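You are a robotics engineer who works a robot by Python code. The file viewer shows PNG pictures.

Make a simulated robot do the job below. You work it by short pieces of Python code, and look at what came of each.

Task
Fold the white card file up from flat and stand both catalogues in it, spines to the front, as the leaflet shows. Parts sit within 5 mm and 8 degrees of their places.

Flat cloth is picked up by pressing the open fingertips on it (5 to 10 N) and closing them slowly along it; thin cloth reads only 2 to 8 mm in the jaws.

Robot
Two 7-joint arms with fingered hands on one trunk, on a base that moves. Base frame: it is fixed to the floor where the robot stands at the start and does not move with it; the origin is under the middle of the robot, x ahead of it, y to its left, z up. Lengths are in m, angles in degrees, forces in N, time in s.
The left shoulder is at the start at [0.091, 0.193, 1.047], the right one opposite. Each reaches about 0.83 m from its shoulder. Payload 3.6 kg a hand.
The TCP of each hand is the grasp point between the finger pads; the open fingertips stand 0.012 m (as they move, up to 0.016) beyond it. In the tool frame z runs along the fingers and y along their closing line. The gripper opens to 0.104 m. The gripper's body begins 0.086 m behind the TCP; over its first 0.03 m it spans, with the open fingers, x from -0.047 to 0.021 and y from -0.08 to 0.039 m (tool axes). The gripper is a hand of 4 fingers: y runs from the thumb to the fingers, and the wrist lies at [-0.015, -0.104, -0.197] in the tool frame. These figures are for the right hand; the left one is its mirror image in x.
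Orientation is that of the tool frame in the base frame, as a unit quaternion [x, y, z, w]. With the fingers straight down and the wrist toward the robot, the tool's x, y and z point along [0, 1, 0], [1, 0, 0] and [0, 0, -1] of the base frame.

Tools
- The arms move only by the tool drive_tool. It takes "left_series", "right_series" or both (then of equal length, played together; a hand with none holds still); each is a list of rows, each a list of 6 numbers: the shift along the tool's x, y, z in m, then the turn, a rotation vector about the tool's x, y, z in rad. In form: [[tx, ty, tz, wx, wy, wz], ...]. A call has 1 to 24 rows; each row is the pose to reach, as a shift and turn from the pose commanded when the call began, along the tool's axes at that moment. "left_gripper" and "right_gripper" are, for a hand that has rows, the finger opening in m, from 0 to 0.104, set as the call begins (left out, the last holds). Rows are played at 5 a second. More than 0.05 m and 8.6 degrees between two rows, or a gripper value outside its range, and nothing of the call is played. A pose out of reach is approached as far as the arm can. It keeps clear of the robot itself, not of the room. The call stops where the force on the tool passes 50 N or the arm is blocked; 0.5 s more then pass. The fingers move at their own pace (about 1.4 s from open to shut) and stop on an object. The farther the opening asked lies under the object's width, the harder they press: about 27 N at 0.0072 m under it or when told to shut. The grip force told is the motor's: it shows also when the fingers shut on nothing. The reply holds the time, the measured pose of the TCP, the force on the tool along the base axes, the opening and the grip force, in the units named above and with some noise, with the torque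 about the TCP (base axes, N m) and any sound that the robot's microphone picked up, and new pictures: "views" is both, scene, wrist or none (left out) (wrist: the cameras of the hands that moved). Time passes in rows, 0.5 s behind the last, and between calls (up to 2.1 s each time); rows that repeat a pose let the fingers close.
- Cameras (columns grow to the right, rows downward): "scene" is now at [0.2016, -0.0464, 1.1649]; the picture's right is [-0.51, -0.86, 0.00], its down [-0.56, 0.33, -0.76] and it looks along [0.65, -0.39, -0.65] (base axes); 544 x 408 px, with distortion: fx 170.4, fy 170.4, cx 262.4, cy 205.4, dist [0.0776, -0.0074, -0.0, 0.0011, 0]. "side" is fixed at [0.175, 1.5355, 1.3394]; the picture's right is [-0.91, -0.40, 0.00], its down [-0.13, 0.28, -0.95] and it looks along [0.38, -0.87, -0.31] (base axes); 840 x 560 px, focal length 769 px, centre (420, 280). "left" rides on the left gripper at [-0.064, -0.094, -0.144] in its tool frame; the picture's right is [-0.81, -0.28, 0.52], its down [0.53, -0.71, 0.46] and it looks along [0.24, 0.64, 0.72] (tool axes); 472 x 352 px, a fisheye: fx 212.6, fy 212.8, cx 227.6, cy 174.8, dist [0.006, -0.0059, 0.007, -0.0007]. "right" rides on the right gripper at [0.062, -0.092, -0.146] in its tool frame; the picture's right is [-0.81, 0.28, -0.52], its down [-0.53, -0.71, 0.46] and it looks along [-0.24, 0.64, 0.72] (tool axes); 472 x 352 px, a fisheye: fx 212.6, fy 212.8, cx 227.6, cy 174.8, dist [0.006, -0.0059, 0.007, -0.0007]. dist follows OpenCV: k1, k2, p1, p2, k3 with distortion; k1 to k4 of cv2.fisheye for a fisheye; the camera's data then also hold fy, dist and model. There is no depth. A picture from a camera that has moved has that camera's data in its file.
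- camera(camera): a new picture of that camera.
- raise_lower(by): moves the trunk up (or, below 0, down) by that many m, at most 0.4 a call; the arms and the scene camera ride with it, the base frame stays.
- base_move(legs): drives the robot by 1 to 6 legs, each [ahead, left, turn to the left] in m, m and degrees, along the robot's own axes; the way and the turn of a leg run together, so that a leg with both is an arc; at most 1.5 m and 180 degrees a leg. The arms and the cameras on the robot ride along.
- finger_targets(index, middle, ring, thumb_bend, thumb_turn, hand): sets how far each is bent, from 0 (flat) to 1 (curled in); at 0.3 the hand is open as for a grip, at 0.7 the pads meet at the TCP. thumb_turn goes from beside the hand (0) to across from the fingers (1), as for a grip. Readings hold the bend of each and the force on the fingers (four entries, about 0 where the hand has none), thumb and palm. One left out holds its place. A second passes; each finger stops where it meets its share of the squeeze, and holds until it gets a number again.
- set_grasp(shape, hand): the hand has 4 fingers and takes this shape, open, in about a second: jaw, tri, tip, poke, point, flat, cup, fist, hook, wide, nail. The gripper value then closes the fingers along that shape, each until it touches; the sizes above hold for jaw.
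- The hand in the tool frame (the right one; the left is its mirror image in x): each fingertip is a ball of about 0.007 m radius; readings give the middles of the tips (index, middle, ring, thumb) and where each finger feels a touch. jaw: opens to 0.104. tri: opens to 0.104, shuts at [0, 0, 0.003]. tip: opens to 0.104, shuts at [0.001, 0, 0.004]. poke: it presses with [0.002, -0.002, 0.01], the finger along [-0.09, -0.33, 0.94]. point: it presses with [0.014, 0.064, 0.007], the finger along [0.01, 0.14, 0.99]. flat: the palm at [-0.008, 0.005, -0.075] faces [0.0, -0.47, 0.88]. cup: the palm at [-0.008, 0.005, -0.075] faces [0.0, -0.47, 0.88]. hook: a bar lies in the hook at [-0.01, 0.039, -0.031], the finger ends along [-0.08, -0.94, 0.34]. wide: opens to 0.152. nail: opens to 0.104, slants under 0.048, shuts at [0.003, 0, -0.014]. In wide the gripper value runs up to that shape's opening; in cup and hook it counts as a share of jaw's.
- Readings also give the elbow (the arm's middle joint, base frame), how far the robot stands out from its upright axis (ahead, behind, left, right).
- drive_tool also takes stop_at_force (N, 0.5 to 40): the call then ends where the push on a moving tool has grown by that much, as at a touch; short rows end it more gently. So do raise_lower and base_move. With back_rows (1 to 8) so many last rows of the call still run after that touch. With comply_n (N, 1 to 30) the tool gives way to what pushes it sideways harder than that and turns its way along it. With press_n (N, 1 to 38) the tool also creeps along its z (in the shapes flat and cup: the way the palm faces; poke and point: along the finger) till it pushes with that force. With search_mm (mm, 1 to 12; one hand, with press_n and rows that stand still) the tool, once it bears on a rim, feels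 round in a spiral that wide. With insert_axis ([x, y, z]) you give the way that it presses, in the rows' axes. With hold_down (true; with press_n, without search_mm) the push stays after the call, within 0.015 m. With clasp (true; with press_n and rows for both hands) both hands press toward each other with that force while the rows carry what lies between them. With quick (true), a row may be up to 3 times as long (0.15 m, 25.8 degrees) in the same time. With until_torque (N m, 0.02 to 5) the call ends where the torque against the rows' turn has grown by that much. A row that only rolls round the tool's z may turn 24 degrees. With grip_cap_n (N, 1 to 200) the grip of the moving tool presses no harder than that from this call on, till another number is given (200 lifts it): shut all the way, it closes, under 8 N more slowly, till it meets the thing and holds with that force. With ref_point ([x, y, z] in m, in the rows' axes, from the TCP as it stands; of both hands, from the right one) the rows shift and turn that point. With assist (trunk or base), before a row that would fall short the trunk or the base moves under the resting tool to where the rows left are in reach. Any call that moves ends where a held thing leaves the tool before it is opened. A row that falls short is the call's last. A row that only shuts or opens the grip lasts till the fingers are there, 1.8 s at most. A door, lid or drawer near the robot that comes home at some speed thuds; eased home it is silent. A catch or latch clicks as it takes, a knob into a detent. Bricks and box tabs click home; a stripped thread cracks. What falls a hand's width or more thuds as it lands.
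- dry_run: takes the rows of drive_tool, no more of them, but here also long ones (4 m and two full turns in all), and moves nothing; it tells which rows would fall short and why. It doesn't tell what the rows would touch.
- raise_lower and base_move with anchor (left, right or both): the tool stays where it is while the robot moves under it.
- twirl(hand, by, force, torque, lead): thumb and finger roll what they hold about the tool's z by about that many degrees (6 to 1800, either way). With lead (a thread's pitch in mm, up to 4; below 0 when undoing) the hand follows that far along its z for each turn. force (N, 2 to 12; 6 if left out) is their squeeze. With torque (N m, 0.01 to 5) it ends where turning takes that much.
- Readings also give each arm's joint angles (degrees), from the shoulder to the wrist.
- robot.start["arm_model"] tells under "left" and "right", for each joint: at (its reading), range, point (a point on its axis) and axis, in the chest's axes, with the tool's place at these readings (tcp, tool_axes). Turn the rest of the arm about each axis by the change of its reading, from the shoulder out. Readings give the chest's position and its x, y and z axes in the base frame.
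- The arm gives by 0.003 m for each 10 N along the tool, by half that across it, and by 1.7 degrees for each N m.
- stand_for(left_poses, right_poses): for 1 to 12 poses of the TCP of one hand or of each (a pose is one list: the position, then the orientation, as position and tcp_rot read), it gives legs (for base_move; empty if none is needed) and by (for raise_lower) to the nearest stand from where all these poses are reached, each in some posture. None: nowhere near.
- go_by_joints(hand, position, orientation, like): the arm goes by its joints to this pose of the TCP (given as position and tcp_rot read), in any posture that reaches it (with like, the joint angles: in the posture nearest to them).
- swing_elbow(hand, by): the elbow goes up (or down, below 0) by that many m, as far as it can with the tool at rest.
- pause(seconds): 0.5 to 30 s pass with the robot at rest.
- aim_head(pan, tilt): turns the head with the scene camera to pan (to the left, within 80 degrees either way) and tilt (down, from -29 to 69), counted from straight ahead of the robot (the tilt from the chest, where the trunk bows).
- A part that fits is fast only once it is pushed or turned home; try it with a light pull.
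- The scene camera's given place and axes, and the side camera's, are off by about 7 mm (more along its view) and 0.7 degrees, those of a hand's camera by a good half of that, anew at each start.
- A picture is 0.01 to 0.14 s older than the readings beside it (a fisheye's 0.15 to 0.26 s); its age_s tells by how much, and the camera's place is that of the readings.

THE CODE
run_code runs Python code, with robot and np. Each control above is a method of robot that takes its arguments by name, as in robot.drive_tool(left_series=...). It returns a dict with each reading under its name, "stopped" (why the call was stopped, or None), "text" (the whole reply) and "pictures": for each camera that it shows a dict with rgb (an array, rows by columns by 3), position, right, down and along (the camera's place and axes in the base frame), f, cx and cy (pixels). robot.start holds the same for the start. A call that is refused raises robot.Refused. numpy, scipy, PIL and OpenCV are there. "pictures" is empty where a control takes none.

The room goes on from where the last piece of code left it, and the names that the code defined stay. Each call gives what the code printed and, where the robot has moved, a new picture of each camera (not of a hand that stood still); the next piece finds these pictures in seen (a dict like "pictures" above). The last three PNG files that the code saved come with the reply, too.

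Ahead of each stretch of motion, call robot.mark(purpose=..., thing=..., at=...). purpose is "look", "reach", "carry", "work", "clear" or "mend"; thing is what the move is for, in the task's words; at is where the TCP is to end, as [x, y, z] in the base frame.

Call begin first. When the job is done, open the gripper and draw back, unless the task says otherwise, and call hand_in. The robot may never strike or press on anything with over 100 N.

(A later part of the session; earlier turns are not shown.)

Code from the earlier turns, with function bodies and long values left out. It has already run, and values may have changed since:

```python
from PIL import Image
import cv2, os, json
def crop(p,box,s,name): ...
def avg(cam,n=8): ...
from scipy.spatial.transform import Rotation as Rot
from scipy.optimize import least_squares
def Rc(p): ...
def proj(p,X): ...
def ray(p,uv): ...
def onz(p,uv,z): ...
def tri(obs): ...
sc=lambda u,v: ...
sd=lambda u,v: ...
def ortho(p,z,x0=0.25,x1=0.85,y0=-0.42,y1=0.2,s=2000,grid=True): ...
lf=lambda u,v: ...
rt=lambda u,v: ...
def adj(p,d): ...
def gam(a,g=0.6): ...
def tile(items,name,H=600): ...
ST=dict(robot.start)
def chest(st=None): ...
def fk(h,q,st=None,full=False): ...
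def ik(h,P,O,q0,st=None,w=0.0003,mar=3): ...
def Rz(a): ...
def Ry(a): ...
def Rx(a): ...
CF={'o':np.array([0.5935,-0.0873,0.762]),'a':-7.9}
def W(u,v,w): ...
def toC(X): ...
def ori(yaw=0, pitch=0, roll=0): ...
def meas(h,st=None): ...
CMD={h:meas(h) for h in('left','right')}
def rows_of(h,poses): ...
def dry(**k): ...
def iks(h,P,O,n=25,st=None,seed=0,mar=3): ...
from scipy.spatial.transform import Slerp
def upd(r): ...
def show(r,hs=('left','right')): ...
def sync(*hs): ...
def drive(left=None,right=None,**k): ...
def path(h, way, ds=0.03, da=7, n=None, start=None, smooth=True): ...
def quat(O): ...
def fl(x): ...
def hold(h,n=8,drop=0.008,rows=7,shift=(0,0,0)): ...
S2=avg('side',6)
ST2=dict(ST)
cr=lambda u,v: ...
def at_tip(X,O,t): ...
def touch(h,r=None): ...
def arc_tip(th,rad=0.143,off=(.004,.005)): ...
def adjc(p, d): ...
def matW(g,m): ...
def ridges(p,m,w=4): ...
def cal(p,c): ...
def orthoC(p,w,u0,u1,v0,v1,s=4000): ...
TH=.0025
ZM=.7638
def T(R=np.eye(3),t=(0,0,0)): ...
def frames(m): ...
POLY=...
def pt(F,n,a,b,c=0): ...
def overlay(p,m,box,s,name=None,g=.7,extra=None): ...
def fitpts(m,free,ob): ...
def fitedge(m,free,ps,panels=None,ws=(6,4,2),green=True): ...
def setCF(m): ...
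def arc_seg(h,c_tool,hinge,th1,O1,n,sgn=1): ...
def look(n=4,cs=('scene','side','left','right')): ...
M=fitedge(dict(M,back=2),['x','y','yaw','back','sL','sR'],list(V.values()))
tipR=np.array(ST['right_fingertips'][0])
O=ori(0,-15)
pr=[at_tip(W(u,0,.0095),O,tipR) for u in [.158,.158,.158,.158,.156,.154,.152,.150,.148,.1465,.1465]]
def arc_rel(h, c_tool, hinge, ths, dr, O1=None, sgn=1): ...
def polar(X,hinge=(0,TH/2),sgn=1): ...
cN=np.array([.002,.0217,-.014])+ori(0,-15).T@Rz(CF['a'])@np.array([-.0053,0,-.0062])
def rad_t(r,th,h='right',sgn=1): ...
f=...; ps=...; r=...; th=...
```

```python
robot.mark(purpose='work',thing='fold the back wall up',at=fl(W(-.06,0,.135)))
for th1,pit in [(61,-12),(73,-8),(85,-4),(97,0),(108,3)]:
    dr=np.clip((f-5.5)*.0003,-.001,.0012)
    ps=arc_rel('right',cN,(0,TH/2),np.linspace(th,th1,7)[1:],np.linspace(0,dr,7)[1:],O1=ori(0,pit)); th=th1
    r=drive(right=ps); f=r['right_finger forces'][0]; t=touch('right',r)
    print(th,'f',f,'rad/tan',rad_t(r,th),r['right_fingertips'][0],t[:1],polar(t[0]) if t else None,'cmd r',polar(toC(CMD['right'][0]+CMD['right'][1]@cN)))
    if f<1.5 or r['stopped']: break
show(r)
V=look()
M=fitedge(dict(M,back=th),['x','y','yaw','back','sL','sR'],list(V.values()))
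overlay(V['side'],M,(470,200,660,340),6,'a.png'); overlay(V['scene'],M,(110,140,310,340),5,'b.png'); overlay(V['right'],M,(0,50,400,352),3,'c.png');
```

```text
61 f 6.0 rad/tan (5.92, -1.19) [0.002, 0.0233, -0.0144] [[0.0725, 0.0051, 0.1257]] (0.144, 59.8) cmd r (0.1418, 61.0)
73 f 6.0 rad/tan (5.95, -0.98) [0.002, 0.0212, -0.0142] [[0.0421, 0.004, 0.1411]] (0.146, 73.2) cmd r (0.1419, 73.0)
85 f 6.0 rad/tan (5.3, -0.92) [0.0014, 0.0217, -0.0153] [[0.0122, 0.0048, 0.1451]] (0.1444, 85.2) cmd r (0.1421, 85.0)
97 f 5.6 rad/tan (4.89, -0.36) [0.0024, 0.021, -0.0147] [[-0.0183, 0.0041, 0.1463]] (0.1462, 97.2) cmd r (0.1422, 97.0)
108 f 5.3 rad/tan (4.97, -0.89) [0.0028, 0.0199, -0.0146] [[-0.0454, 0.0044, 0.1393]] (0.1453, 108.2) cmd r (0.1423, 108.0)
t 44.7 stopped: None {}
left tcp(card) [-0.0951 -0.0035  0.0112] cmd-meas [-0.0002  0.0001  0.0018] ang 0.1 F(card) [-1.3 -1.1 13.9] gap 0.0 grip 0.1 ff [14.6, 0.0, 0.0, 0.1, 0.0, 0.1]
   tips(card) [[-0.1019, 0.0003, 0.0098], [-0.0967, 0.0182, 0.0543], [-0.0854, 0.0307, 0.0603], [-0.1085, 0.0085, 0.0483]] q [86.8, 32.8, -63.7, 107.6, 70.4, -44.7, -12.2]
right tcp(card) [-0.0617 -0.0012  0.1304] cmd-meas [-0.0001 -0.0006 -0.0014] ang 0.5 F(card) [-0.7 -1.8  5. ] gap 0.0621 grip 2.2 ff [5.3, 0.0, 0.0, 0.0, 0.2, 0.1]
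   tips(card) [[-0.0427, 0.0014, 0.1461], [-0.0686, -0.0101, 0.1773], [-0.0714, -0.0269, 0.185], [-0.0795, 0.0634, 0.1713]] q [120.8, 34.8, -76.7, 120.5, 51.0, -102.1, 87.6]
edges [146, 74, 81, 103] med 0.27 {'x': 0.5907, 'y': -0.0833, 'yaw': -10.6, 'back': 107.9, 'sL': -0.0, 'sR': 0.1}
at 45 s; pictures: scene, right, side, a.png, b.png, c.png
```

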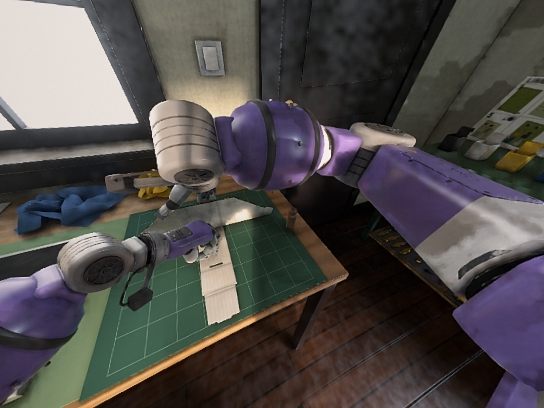

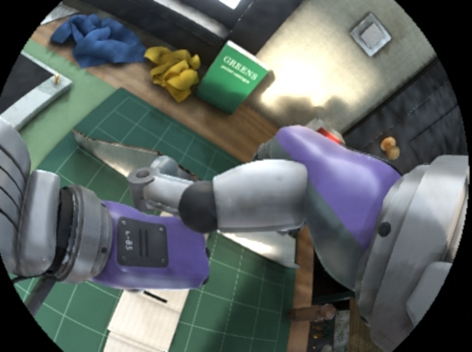

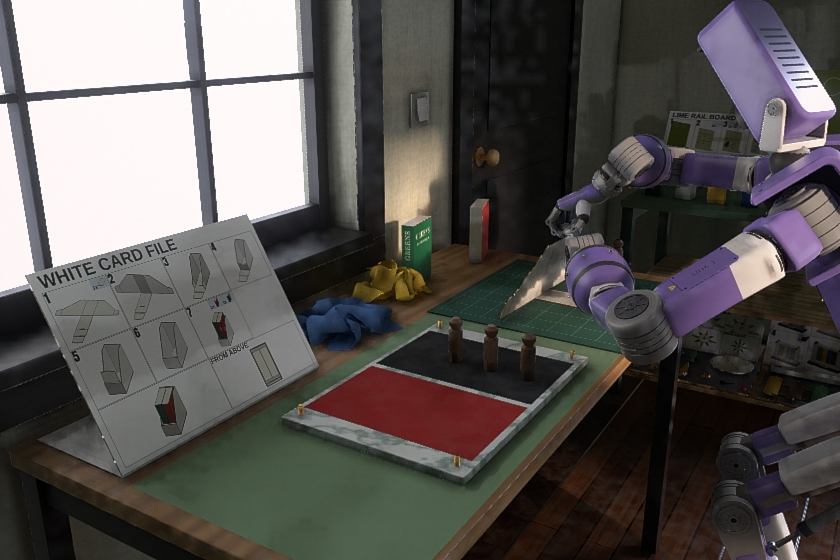

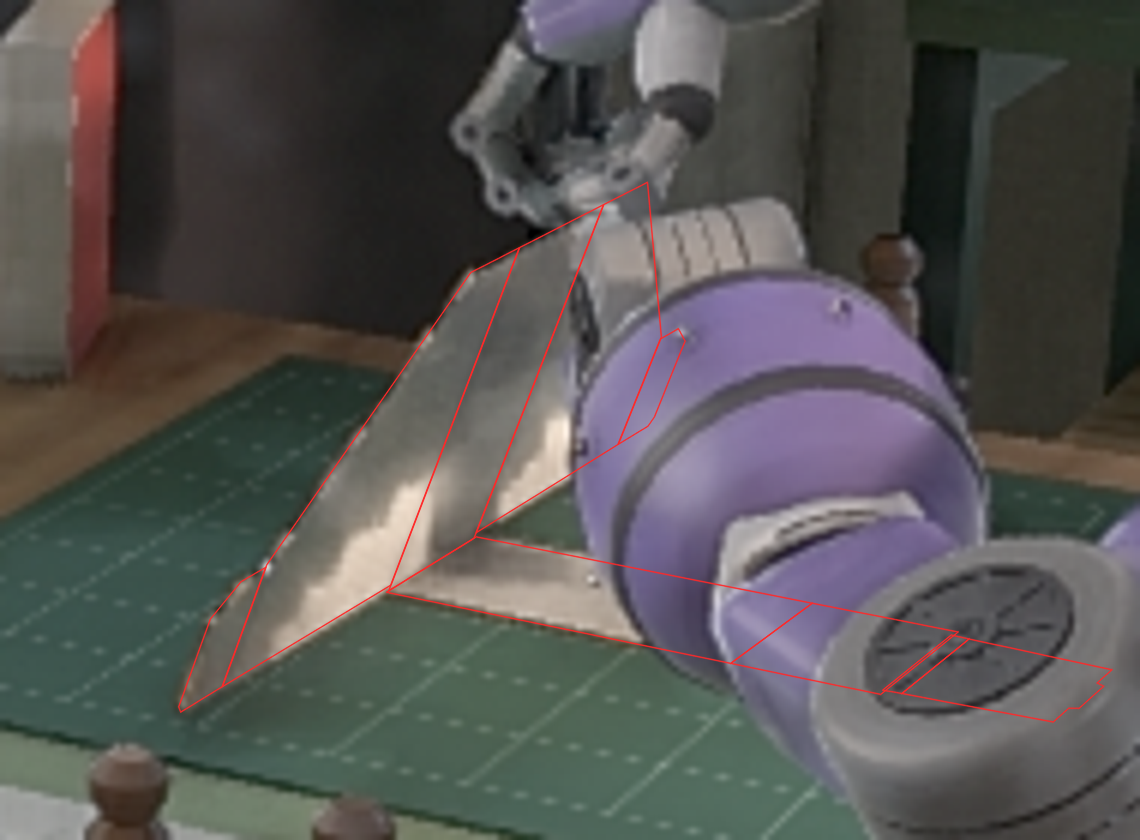

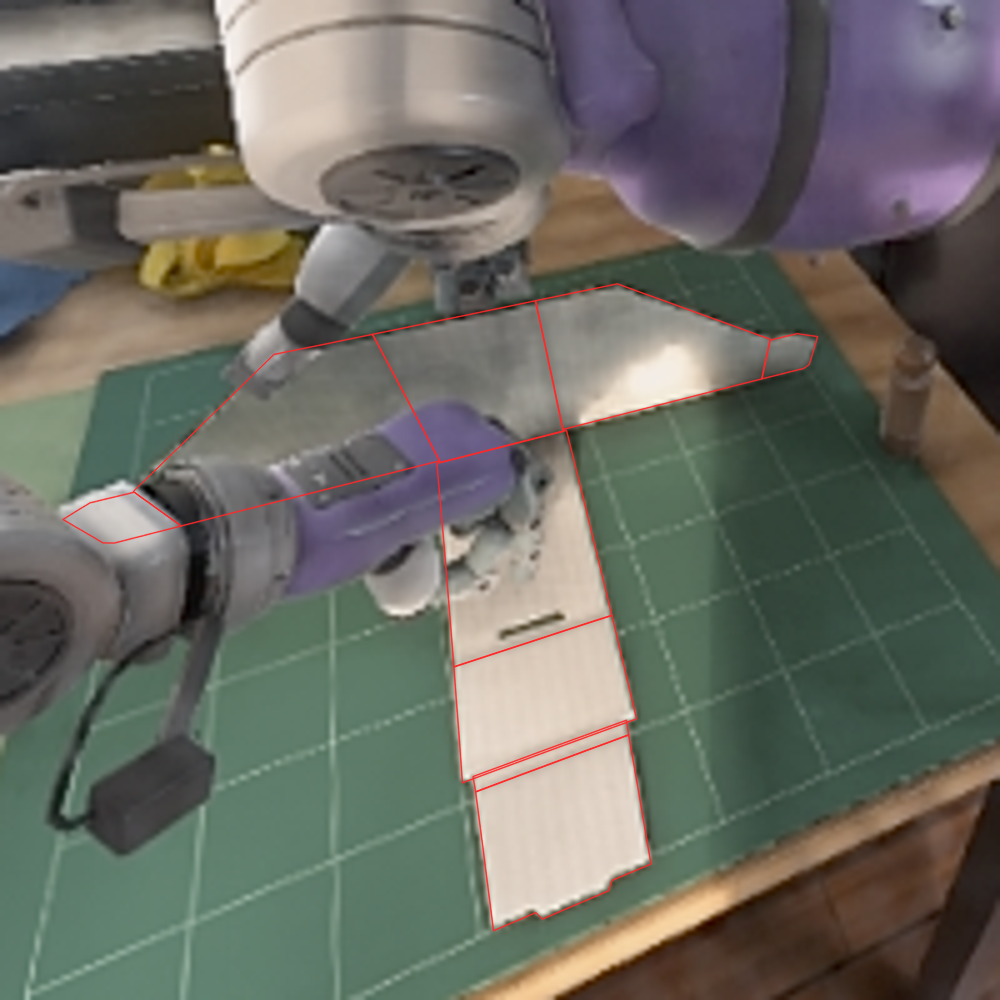

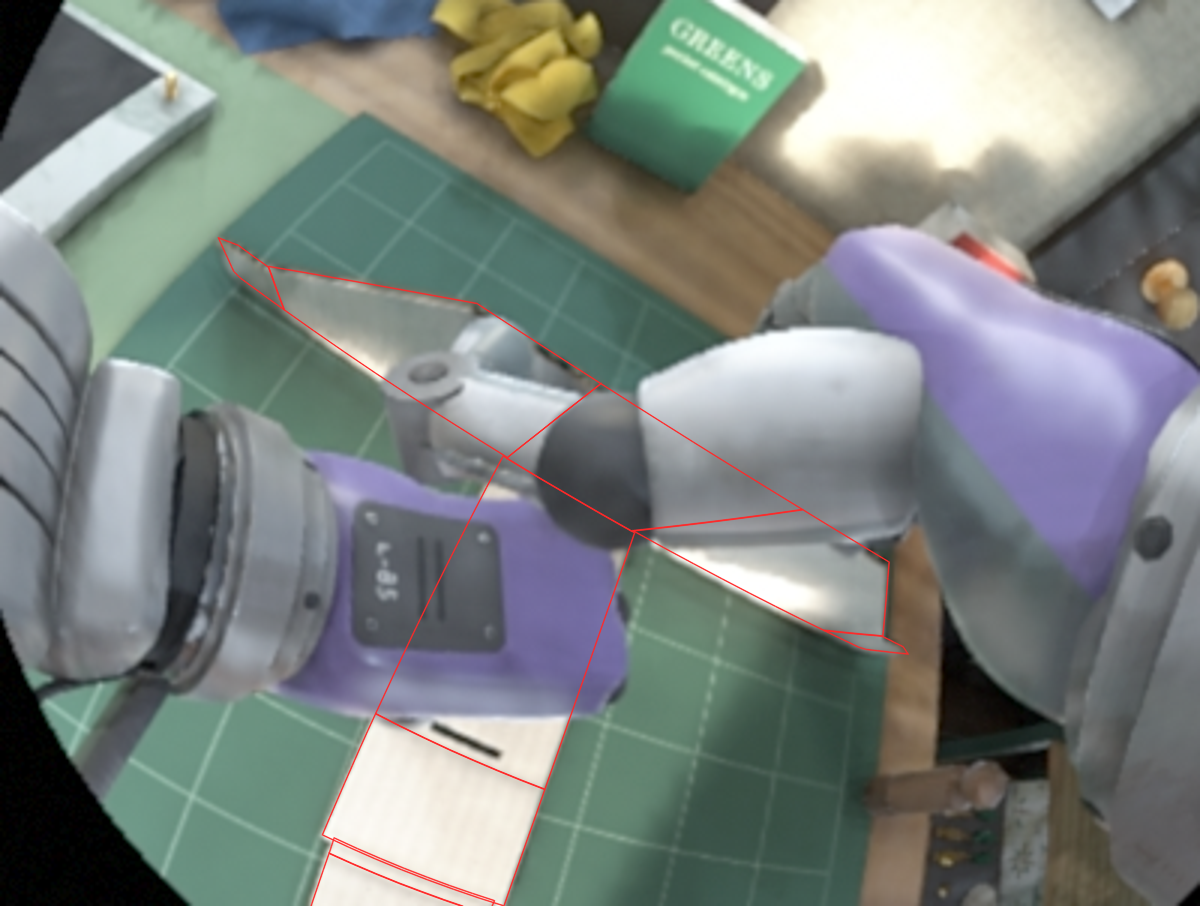

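```python
robot.mark(purpose='work',thing='ease the back wall to upright',at=fl(W(-.02,0,.138)))
ps=arc_rel('right',cN,(0,TH/2),[105,101,97,93,89.5,88,88,88,88,88,88],[.0002,.0004,.0006]+[.0008]*8); th=88
r=drive(right=ps); print(r.get('right_mean force'),rad_t(r,88)); show(r,['right']); print(touch('right',r))
```

```text
[0.72, 1.05, 4.96] (4.97, -0.34)
t 47.4 stopped: None {}
right tcp(card) [-0.0129 -0.0014  0.1362] cmd-meas [ 0.0001 -0.0005  0.0004] ang 0.5 F(card) [0.5 1.1 4.6] gap 0.0623 grip 2.4 ff [4.8, 0.0, 0.0, 0.1, 0.0, 0.1]
   tips(card) [[0.0076, 0.0015, 0.1525], [-0.0199, -0.0102, 0.1831], [-0.0226, -0.027, 0.1908], [-0.0307, 0.0633, 0.1771]] q [121.2, 34.0, -76.8, 110.1, 50.2, -96.2, 80.0]
[[0.0038, 0.0041, 0.1445], None, None, None]
at 47 s; pictures: scene, right, side
```

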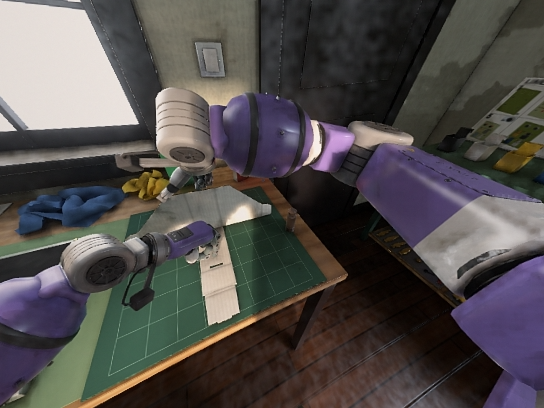

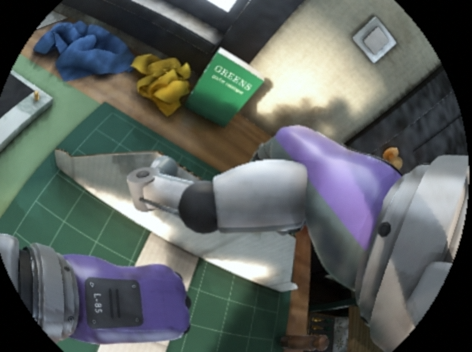

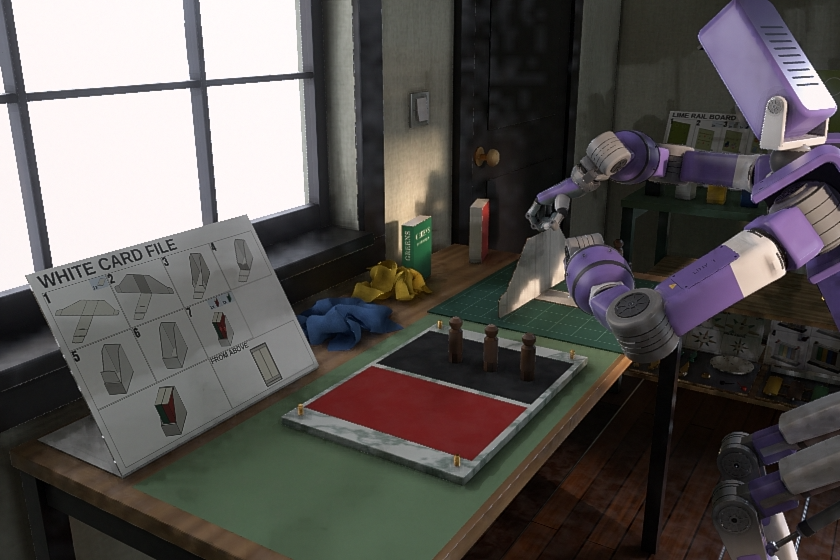

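```python
robot.mark(purpose='reach',thing='rear of the back wall',at=fl(W(.02,0,.15)))
ps=arc_rel('right',cN,(0,TH/2),[85,82,80,79,77,74],[0,0,.001,.004,.009,.014])
r=drive(right=ps); show(r,['right'])
V=look()
for b in (70,80,88): Mb=fitedge(dict(M,back=b),['back','sL','sR'],[V['scene'],V['right'],V['side']],panels=['back','sL','sR','eL','eR'])
overlay(V['side'],Mb,(470,200,660,340),6,'a.png'); overlay(V['scene'],Mb,(110,140,310,340),5,'b.png'); overlay(V['right'],Mb,(0,50,400,352),3,'c.png');
```

```text
t 49.1 stopped: None {}
right tcp(card) [ 0.026  -0.0004  0.1436] cmd-meas [-0.0005 -0.0015  0.0011] ang 0.3 F(card) [-0.7  0.7 -0.3] gap 0.0638 grip 0.1 ff [0.0, 0.0, 0.0, 0.0, 0.1, 0.0]
   tips(card) [[0.0476, 0.0013, 0.1572], [0.0195, -0.009, 0.1906], [0.0168, -0.0258, 0.1984], [0.0085, 0.0644, 0.1843]] q [121.7, 32.1, -76.0, 100.9, 50.3, -92.5, 73.7]
edges [71, 99, 51] med 0.25 {'back': 46.3, 'sL': 0.2, 'sR': 0.3}
edges [68, 57, 35] med 0.25 {'back': 70.0, 'sL': -0.5, 'sR': -0.8}
edges [68, 57, 35] med 0.26 {'back': 70.2, 'sL': -0.5, 'sR': -0.8}
at 49 s; pictures: scene, right, side, a.png, b.png, c.png
```

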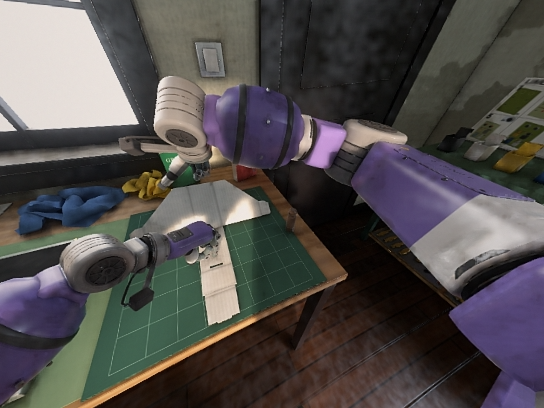

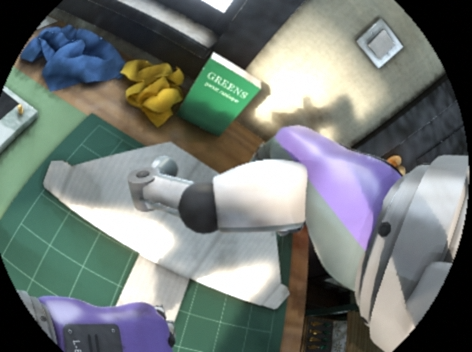

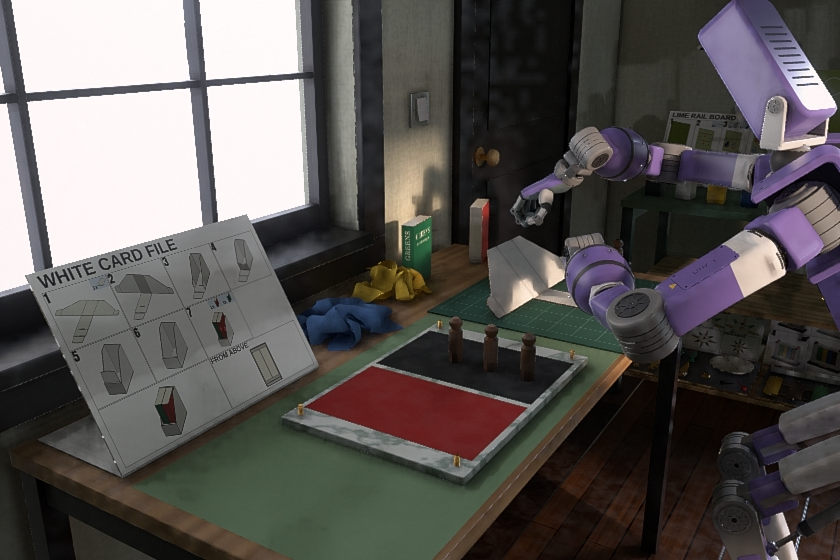

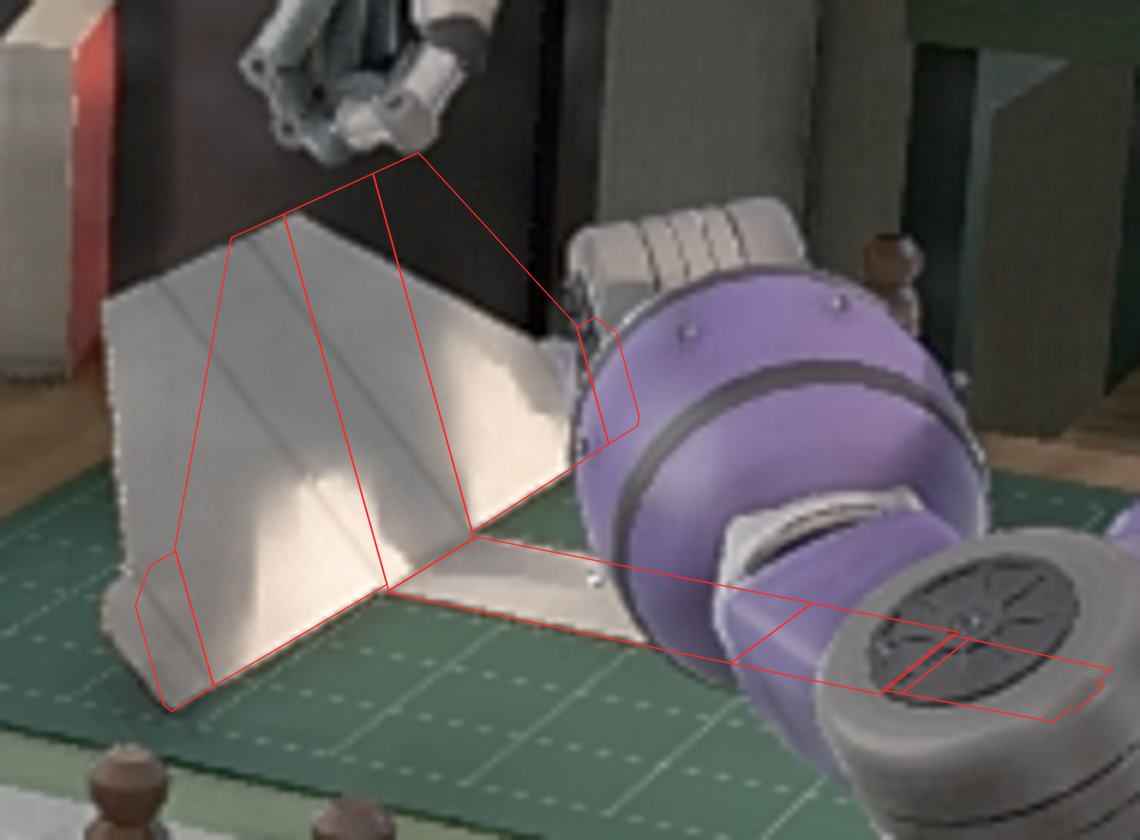

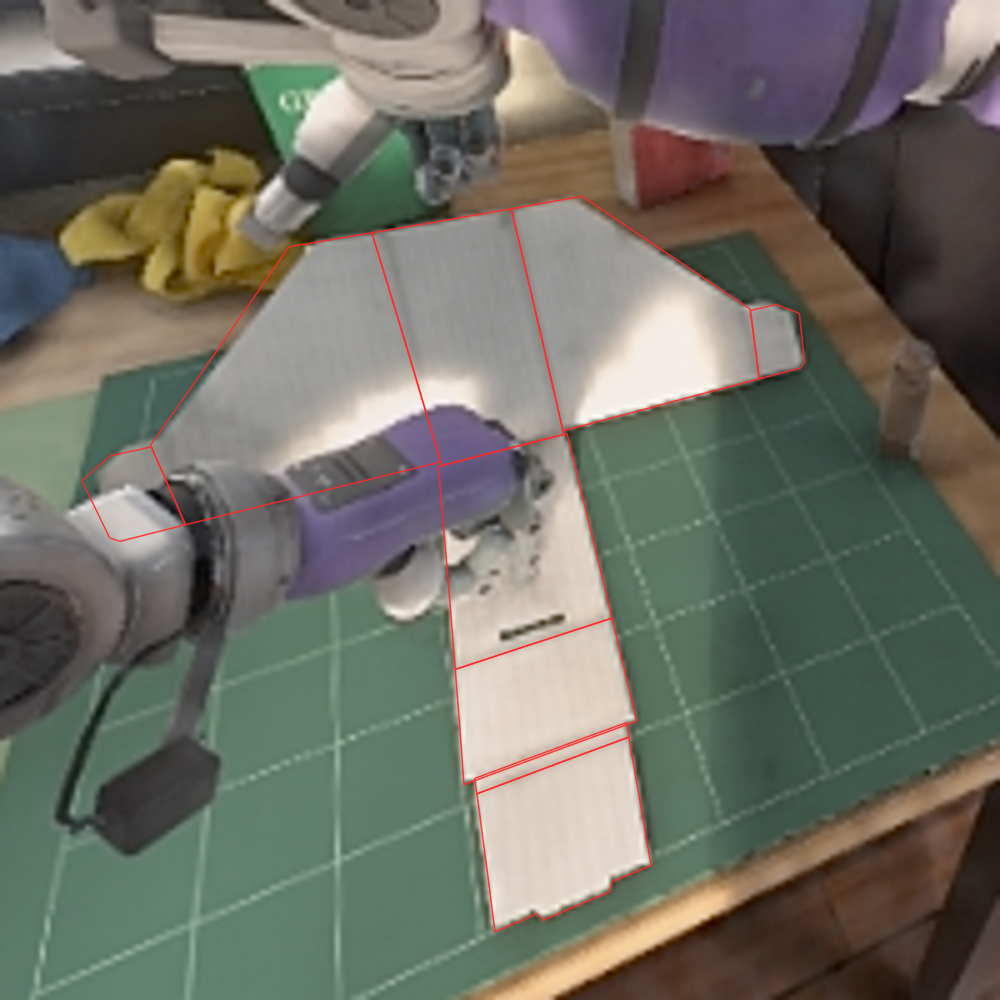

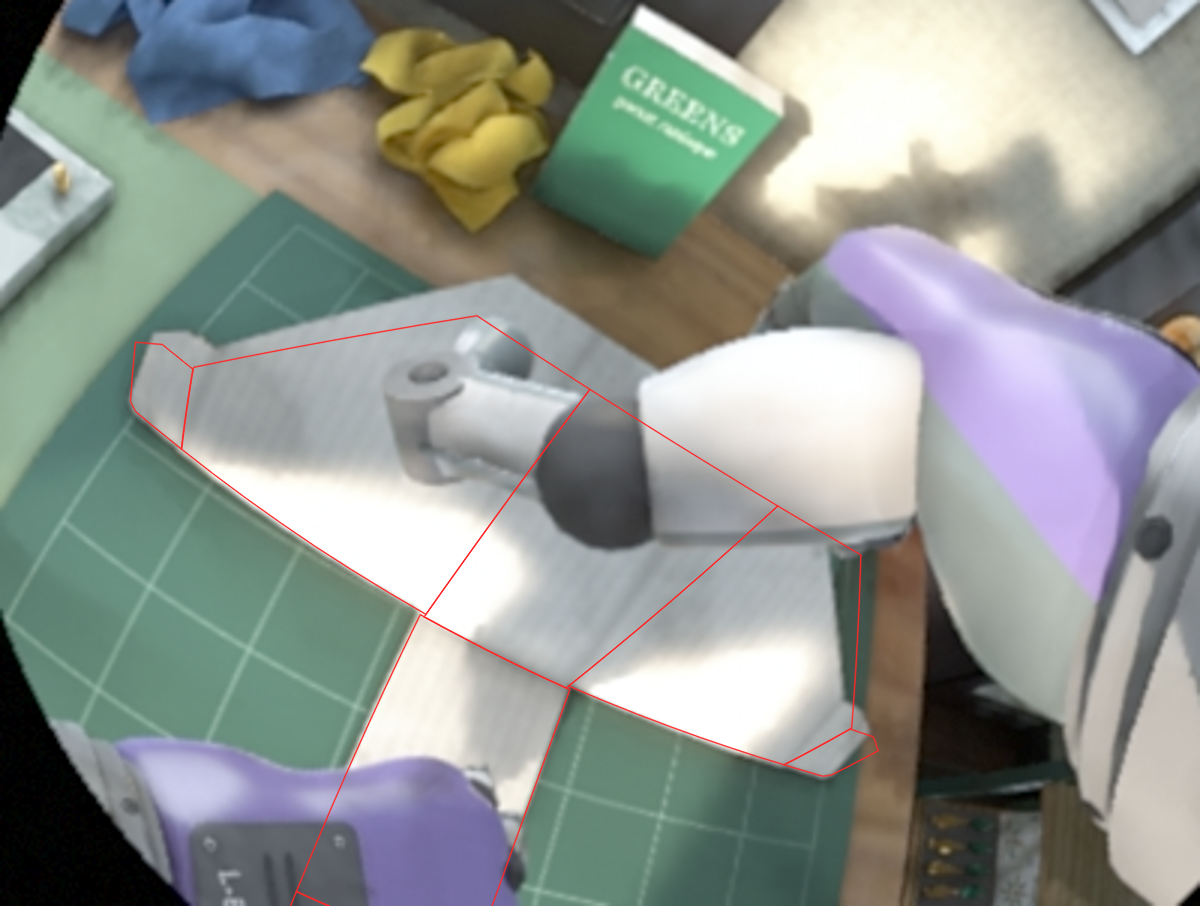

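```python
M=fitedge(dict(M,back=46),['x','y','yaw','back','sL','sR'],list(V.values()))
def intool(p,uv,pose,x):
    P,O=pose; d=ray(p,uv)[0]@O; o=(p['position']-P)@O; return (o+d*(x-o[0])/d[0]).round(4)
s12=lambda u,v:np.array([450+u/12-.5,220+v/12-.5]); pose2=meas('right',ST2); S2c=cal(S2,'S')
for n,u,v_,x in [('tip',335,715,.002),('DIP',240,706,.011),('PIP',162,606,.013),('MCP',235,405,.012),('back0',200,360,.015),('back1',485,85,.015),('thTip',528,695,.002),('thIP',620,675,.011),('thMCP',615,500,.004),('thBase',485,315,.004),('palm0',330,430,.015),('palm1',590,290,.015),('palm2',730,175,.015),('midDIP',412,622,-.002),('midPIP',310,610,-.002),('midTip',480,545,-.0085)]:
    print(n,intool(S2c,s12(u,v_),pose2,x))
# left hand (poke) seen from the scene and right cameras
P,O=meas('left'); tl=lambda X:((X-P)@O).round(4)
crop(gam(V['scene']['rgb']),(40,200,240,340),6,'a.png')
print(tl(V['left']['position']))
Image.fromarray(orthoC(V['scene'],.1,-.3,0,-.08,.3,3000)).save('b.png')
```

```text
edges [140, 73, 76, 125] med 0.26 {'x': 0.591, 'y': -0.0827, 'yaw': -10.2, 'back': 46.4, 'sL': -0.4, 'sR': 1.1}
tip [ 0.002   0.024  -0.0141]
DIP [ 0.011   0.0398 -0.0191]
PIP [ 0.013   0.0525 -0.0407]
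MCP [ 0.012   0.0289 -0.0801]
back0 [ 0.015   0.0332 -0.0902]
back1 [ 0.015  -0.0388 -0.1396]
thTip [ 0.002  -0.0195 -0.0164]
thIP [ 0.011  -0.045  -0.0218]
thMCP [ 0.004  -0.0463 -0.0548]
thBase [ 0.004  -0.0248 -0.0929]
palm0 [ 0.015   0.007  -0.0745]
palm1 [ 0.015  -0.054  -0.0985]
palm2 [ 0.015  -0.0871 -0.1186]
midDIP [-0.002   0.0056 -0.0313]
midPIP [-0.002   0.028  -0.0348]
midTip [-0.0085 -0.0086 -0.0445]
[-0.0593 -0.0933 -0.155 ]
at 49 s; pictures: a.png, b.png
```

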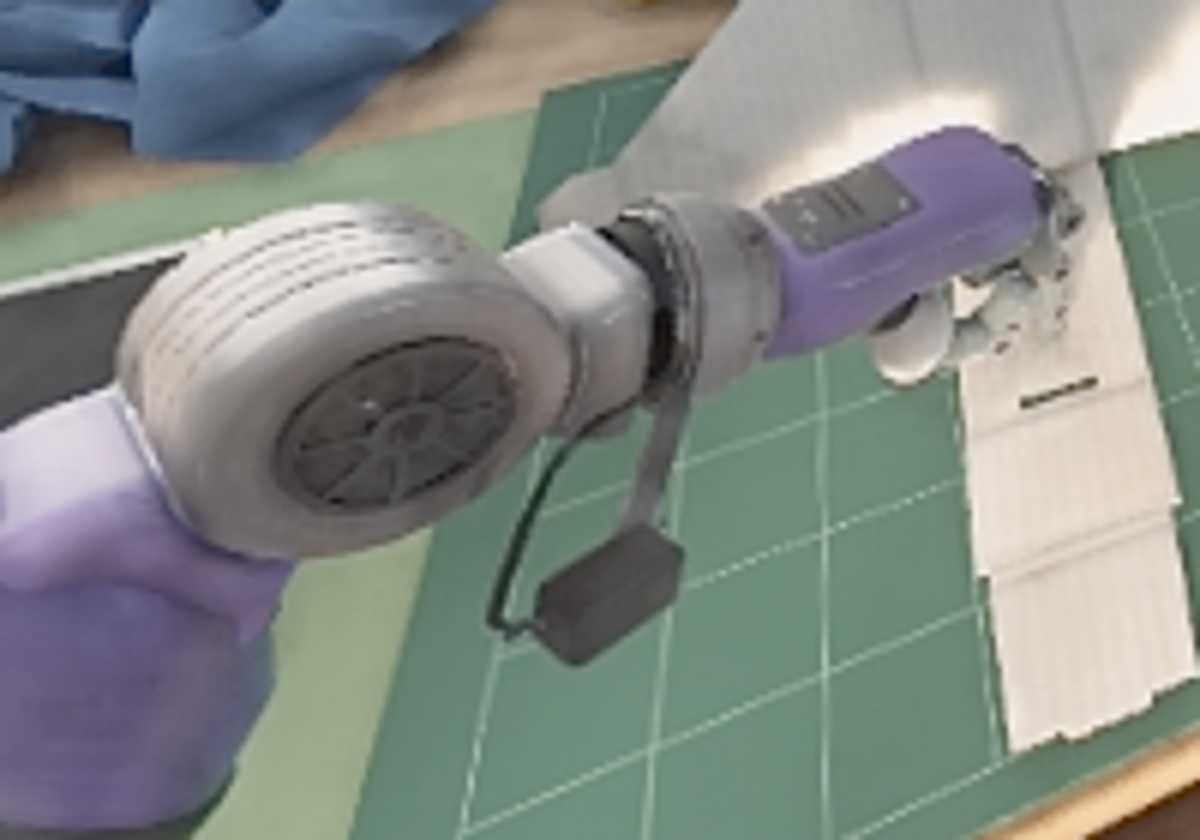

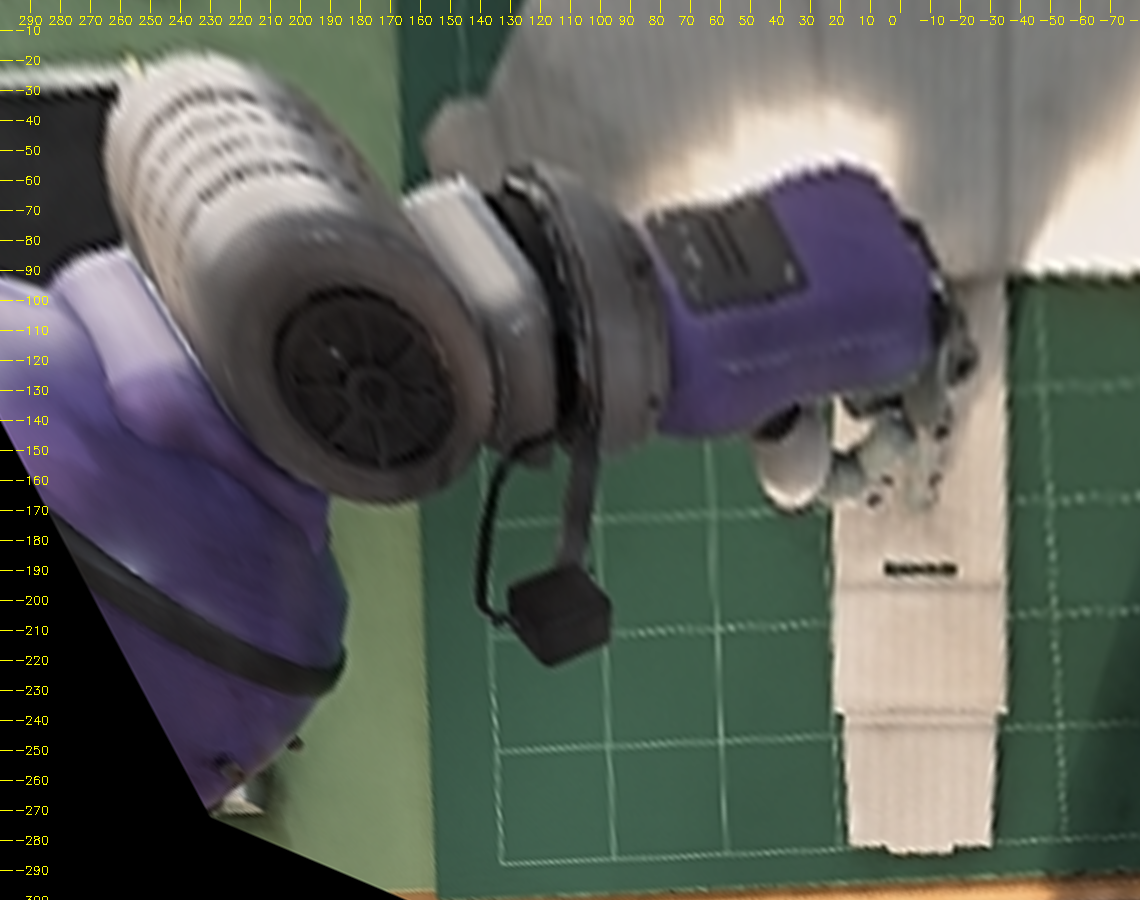

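```python
from scipy.spatial import cKDTree
from functools import lru_cache
TIPS={'open':[[.006,.059,.003],[-.011,.059,.004],[-.028,.06,0],[0,-.059,.002]],
'shut':[[.006,.007,.004],[-.011,.007,.004],[-.027,.008,0],[0,-.008,.003]],
'poke':[[.003,.001,.003],[-.009,-.0036,-.047],[-.025,-.007,-.055],[.006,-.003,-.041]],
'nailA':[[.002,.0217,-.014],[-.009,-.004,-.047],[-.025,-.007,-.055],[.065,-.0155,-.041]]}
def jaw(g):
    s=g/.104; t=(1-s)*np.array(TIPS['shut'])+s*np.array(TIPS['open']); t[:,2]+=.016*s*(1-s); return t.round(4).tolist()
def seg(a,b,r,r2=None,st=.006):
    a,b=np.array(a,float),np.array(b,float); n=max(2,int(np.linalg.norm(b-a)/max(st,r*.5))+1); return np.c_[np.linspace(a,b,n),np.linspace(r,r2 or r,n)]
@lru_cache(500)
def hand_s(tips):
    tips=np.array(tips).reshape(4,3); S=[]; lab=[]
    def add(s,l): S.append(s); lab.extend([l]*len(s))
    for i,mc in enumerate([(.004,.028,-.080),(-.016,.028,-.080),(-.035,.026,-.083)]):
        mc=np.array(mc); Ls=np.array([.047,.026,.018])
        def ch(a):
            an=np.array([a[0],a[0]-a[1],a[0]-1.7*a[1]]); return mc[1:]+np.cumsum(np.c_[np.sin(an),np.cos(an)]*Ls[:,None],0)
        a=least_squares(lambda a:ch(a)[-1]-tips[i,1:],[.4,.8],bounds=([-1,0],[1.6,2])).x; J=np.c_[mc[0]+(tips[i,0]-mc[0])*np.cumsum(Ls)/Ls.sum(),ch(a)]; J[-1]=tips[i]
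        add(seg(mc,J[0],.011,.010),'f%d'%i); add(seg(J[0],J[1],.010,.009),'f%d'%i); add(seg(J[1],J[2],.0085,.007),'t%d'%i)
    b=np.array([0,-.025,-.093]); d=tips[3]-b; Ld=np.linalg.norm(d); e1=d/Ld; e2=np.array([0,-.8,.6])-e1*(e1@[0,-.8,.6]); e2=np.array([0,-1.,0])-e1*(e1@[0,-1.,0]); e2/=np.linalg.norm(e2); Ls=np.array([.044,.034,.026])
    def ch(a):
        an=np.array([a[0],a[0]-.55*a[1],a[0]-1.75*a[1]]); return np.cumsum(np.c_[np.cos(an),np.sin(an)]*Ls[:,None],0)
    a=least_squares(lambda a:ch(a)[-1]-[Ld,0],[.4,.6],bounds=([0,0],[1.6,2])).x; J=b+ch(a)@np.array([e1,e2]); J[-1]=tips[3]
    add(seg(b,J[0],.016,.013),'th'); add(seg(J[0],J[1],.011,.010),'th'); add(seg(J[1],J[2],.009,.007),'t3')
    for x in(.006,-.012,-.031): add(seg((x,.02,-.085),(x*.8-.002,-.045,-.122),.016,.021),'palm')
    add(seg((-.013,-.058,-.135),(-.014,-.08,-.162),.034),'adapter'); add(seg((-.015,-.104,-.197),(-.015,-.104,-.1971),.048),'wrist')
    add(seg((.06,-.094,-.15),(.066,-.106,-.168),.018),'cam'); add(seg((.015,-.075,-.155),(.06,-.1,-.165),.009),'cam')
    return np.vstack(S),np.array(lab)
def spheres(h,pose,tips,q=None):
    S,lab=hand_s(tuple(np.round(np.ravel(tips),3))); S=S.copy()
    if h=='left': S[:,0]*=-1
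    S[:,:3]=pose[0]+S[:,:3]@pose[1].T
    if q is not None:
        pts=fk(h,q,full=True)[2]; w,e=pts[5],pts[3]; A=np.vstack([seg(w+(e-w)*.3,w+(e-w)*.6,.06),seg(w+(e-w)*.6,e,.045,.055),seg(e,pts[2],.055)])
        S=np.vstack([S,A]); lab=np.r_[lab,['arm']*len(A)]
    return S,lab
def rtips(h,st=None):
    t=np.array((st or ST)[h+'_fingertips']); 
    if h=='left': t[:,0]*=-1
    return t
from matplotlib.path import Path as MP
CP={}
for n,pl in POLY.items():
    pl=np.array(pl); g=np.mgrid[pl[:,0].min():pl[:,0].max():.004,pl[:,1].min():pl[:,1].max():.004].reshape(2,-1).T
    e=np.vstack([np.linspace(pl[i],pl[(i+1)%len(pl)],int(np.linalg.norm(pl[i]-pl[(i+1)%len(pl)])/.003)+2) for i in range(len(pl))]); CP[n]=np.vstack([g[MP(pl).contains_points(g)],e])
def card_clear(S,lab,m,skip=(),panels=None,top=3):
    F=frames(m); out={}; k=~np.isin(lab,skip)
    for n in panels or POLY:
        X=np.c_[CP[n],np.zeros(len(CP[n])),np.ones(len(CP[n]))]@F[n].T; d=cKDTree(X[:,:3]).query(S[k,:3])[0]-S[k,3]-TH/2; i=d.argmin(); out[n]=(round(float(d[i])*1000),str(lab[k][i]))
    d=S[k,2]-S[k,3]-ZM; i=d.argmin(); out['mat']=(round(float(d[i])*1000),str(lab[k][i]))
    return sorted(out.items(),key=lambda x:x[1][0])[:top]
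def pair_clear(A,B):
    d=np.linalg.norm(A[0][:,None,:3]-B[0][None,:,:3],axis=2)-A[0][:,None,3]-B[0][None,:,3]; i,j=np.unravel_index(d.argmin(),d.shape); return round(float(d[i,j])*1000),str(A[1][i]),str(B[1][j])
PEGS=np.vstack([seg((x,y,.77),(x,y,.85),.014) for x,y in[(.625,.37),(.556,.381),(.486,.389)]]+[seg((.464,-.292,.77),(.464,-.292,.842),.014)])
OBST=(PEGS,np.array(['peg']*len(PEGS)))
def drawS(im,p,box,s,SS):
    for S,lab in SS:
        for c in S:
            if (c[:3]-p['position'])@p['along']<.05: continue
            a=proj(p,[c[:3],c[:3]+p['right']*c[3]]); q=(a[0]+.5-box[:2])*s; cv2.circle(im,(int(q[0]),int(q[1])),int(np.linalg.norm(a[1]-a[0])*s),(0,255,255),1)
    return im
HL=spheres('left',meas('left'),rtips('left'),ST['left_joint angles']); HR=spheres('right',meas('right'),rtips('right'),ST['right_joint angles'])
b=(400,120,720,380); Image.fromarray(drawS(overlay(V['side'],M,b,4),V['side'],b,4,[HL,HR])).save('a.png')
b=(0,60,340,380); Image.fromarray(drawS(overlay(V['scene'],M,b,3.5),V['scene'],b,3.5,[HL,HR])).save('b.png')
print(card_clear(*HL,dict(M,back=108),skip=['t0']),pair_clear(HL,OBST))
```

```text
Traceback (most recent call last):
  File "code30", line 43, in <module>
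    from matplotlib.path import Path as MP
ModuleNotFoundError: No module named 'matplotlib'
at 49 s; pictures: none, as the robot has not moved
```

```python
CP={}
for n,pl in POLY.items():
    pl=np.array(pl); g=np.mgrid[pl[:,0].min():pl[:,0].max():.004,pl[:,1].min():pl[:,1].max():.004].reshape(2,-1).T
    ins=[cv2.pointPolygonTest((pl*1000).astype(np.float32),(float(a*1000),float(b*1000)),False)>0 for a,b in g]
    e=np.vstack([np.linspace(pl[i],pl[(i+1)%len(pl)],int(np.linalg.norm(pl[i]-pl[(i+1)%len(pl)])/.003)+2) for i in range(len(pl))]); CP[n]=np.vstack([g[ins],e])
def card_clear(S,lab,m,skip=(),panels=None,top=3):
    F=frames(m); out={}; k=~np.isin(lab,skip)
    for n in panels or POLY:
        X=np.c_[CP[n],np.zeros(len(CP[n])),np.ones(len(CP[n]))]@F[n].T; d=cKDTree(X[:,:3]).query(S[k,:3])[0]-S[k,3]-TH/2; i=d.argmin(); out[n]=(round(float(d[i])*1000),str(lab[k][i]))
    d=S[k,2]-S[k,3]-ZM; i=d.argmin(); out['mat']=(round(float(d[i])*1000),str(lab[k][i]))
    return sorted(out.items(),key=lambda x:x[1][0])[:top]
def pair_clear(A,B):
    d=np.linalg.norm(A[0][:,None,:3]-B[0][None,:,:3],axis=2)-A[0][:,None,3]-B[0][None,:,3]; i,j=np.unravel_index(d.argmin(),d.shape); return round(float(d[i,j])*1000),str(A[1][i]),str(B[1][j])
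PEGS=np.vstack([seg((x,y,.77),(x,y,.85),.014) for x,y in[(.625,.37),(.556,.381),(.486,.389)]]+[seg((.464,-.292,.77),(.464,-.292,.842),.014)])
OBST=(PEGS,np.array(['peg']*len(PEGS)))
def drawS(im,p,box,s,SS):
    for S,lab in SS:
        for c in S:
            if (c[:3]-p['position'])@p['along']<.05: continue
            a=proj(p,[c[:3],c[:3]+p['right']*c[3]]); q=(a[0]+.5-box[:2])*s; cv2.circle(im,(int(q[0]),int(q[1])),int(np.linalg.norm(a[1]-a[0])*s),(0,255,255),1)
    return im
HL=spheres('left',meas('left'),rtips('left'),ST['left_joint angles']); HR=spheres('right',meas('right'),rtips('right'),ST['right_joint angles'])
b=(400,120,720,380); Image.fromarray(drawS(overlay(V['side'],M,b,4),V['side'],b,4,[HL,HR])).save('a.png')
b=(0,60,340,380); Image.fromarray(drawS(overlay(V['scene'],M,b,3.5),V['scene'],b,3.5,[HL,HR])).save('b.png')
print(card_clear(*HL,dict(M,back=108),skip=['t0']),pair_clear(HL,OBST))
```

```text
[('base', (13, 'th')), ('mat', (15, 'th')), ('front', (20, 'th'))] (112, 'arm', 'peg')
at 49 s; pictures: a.png, b.png
```

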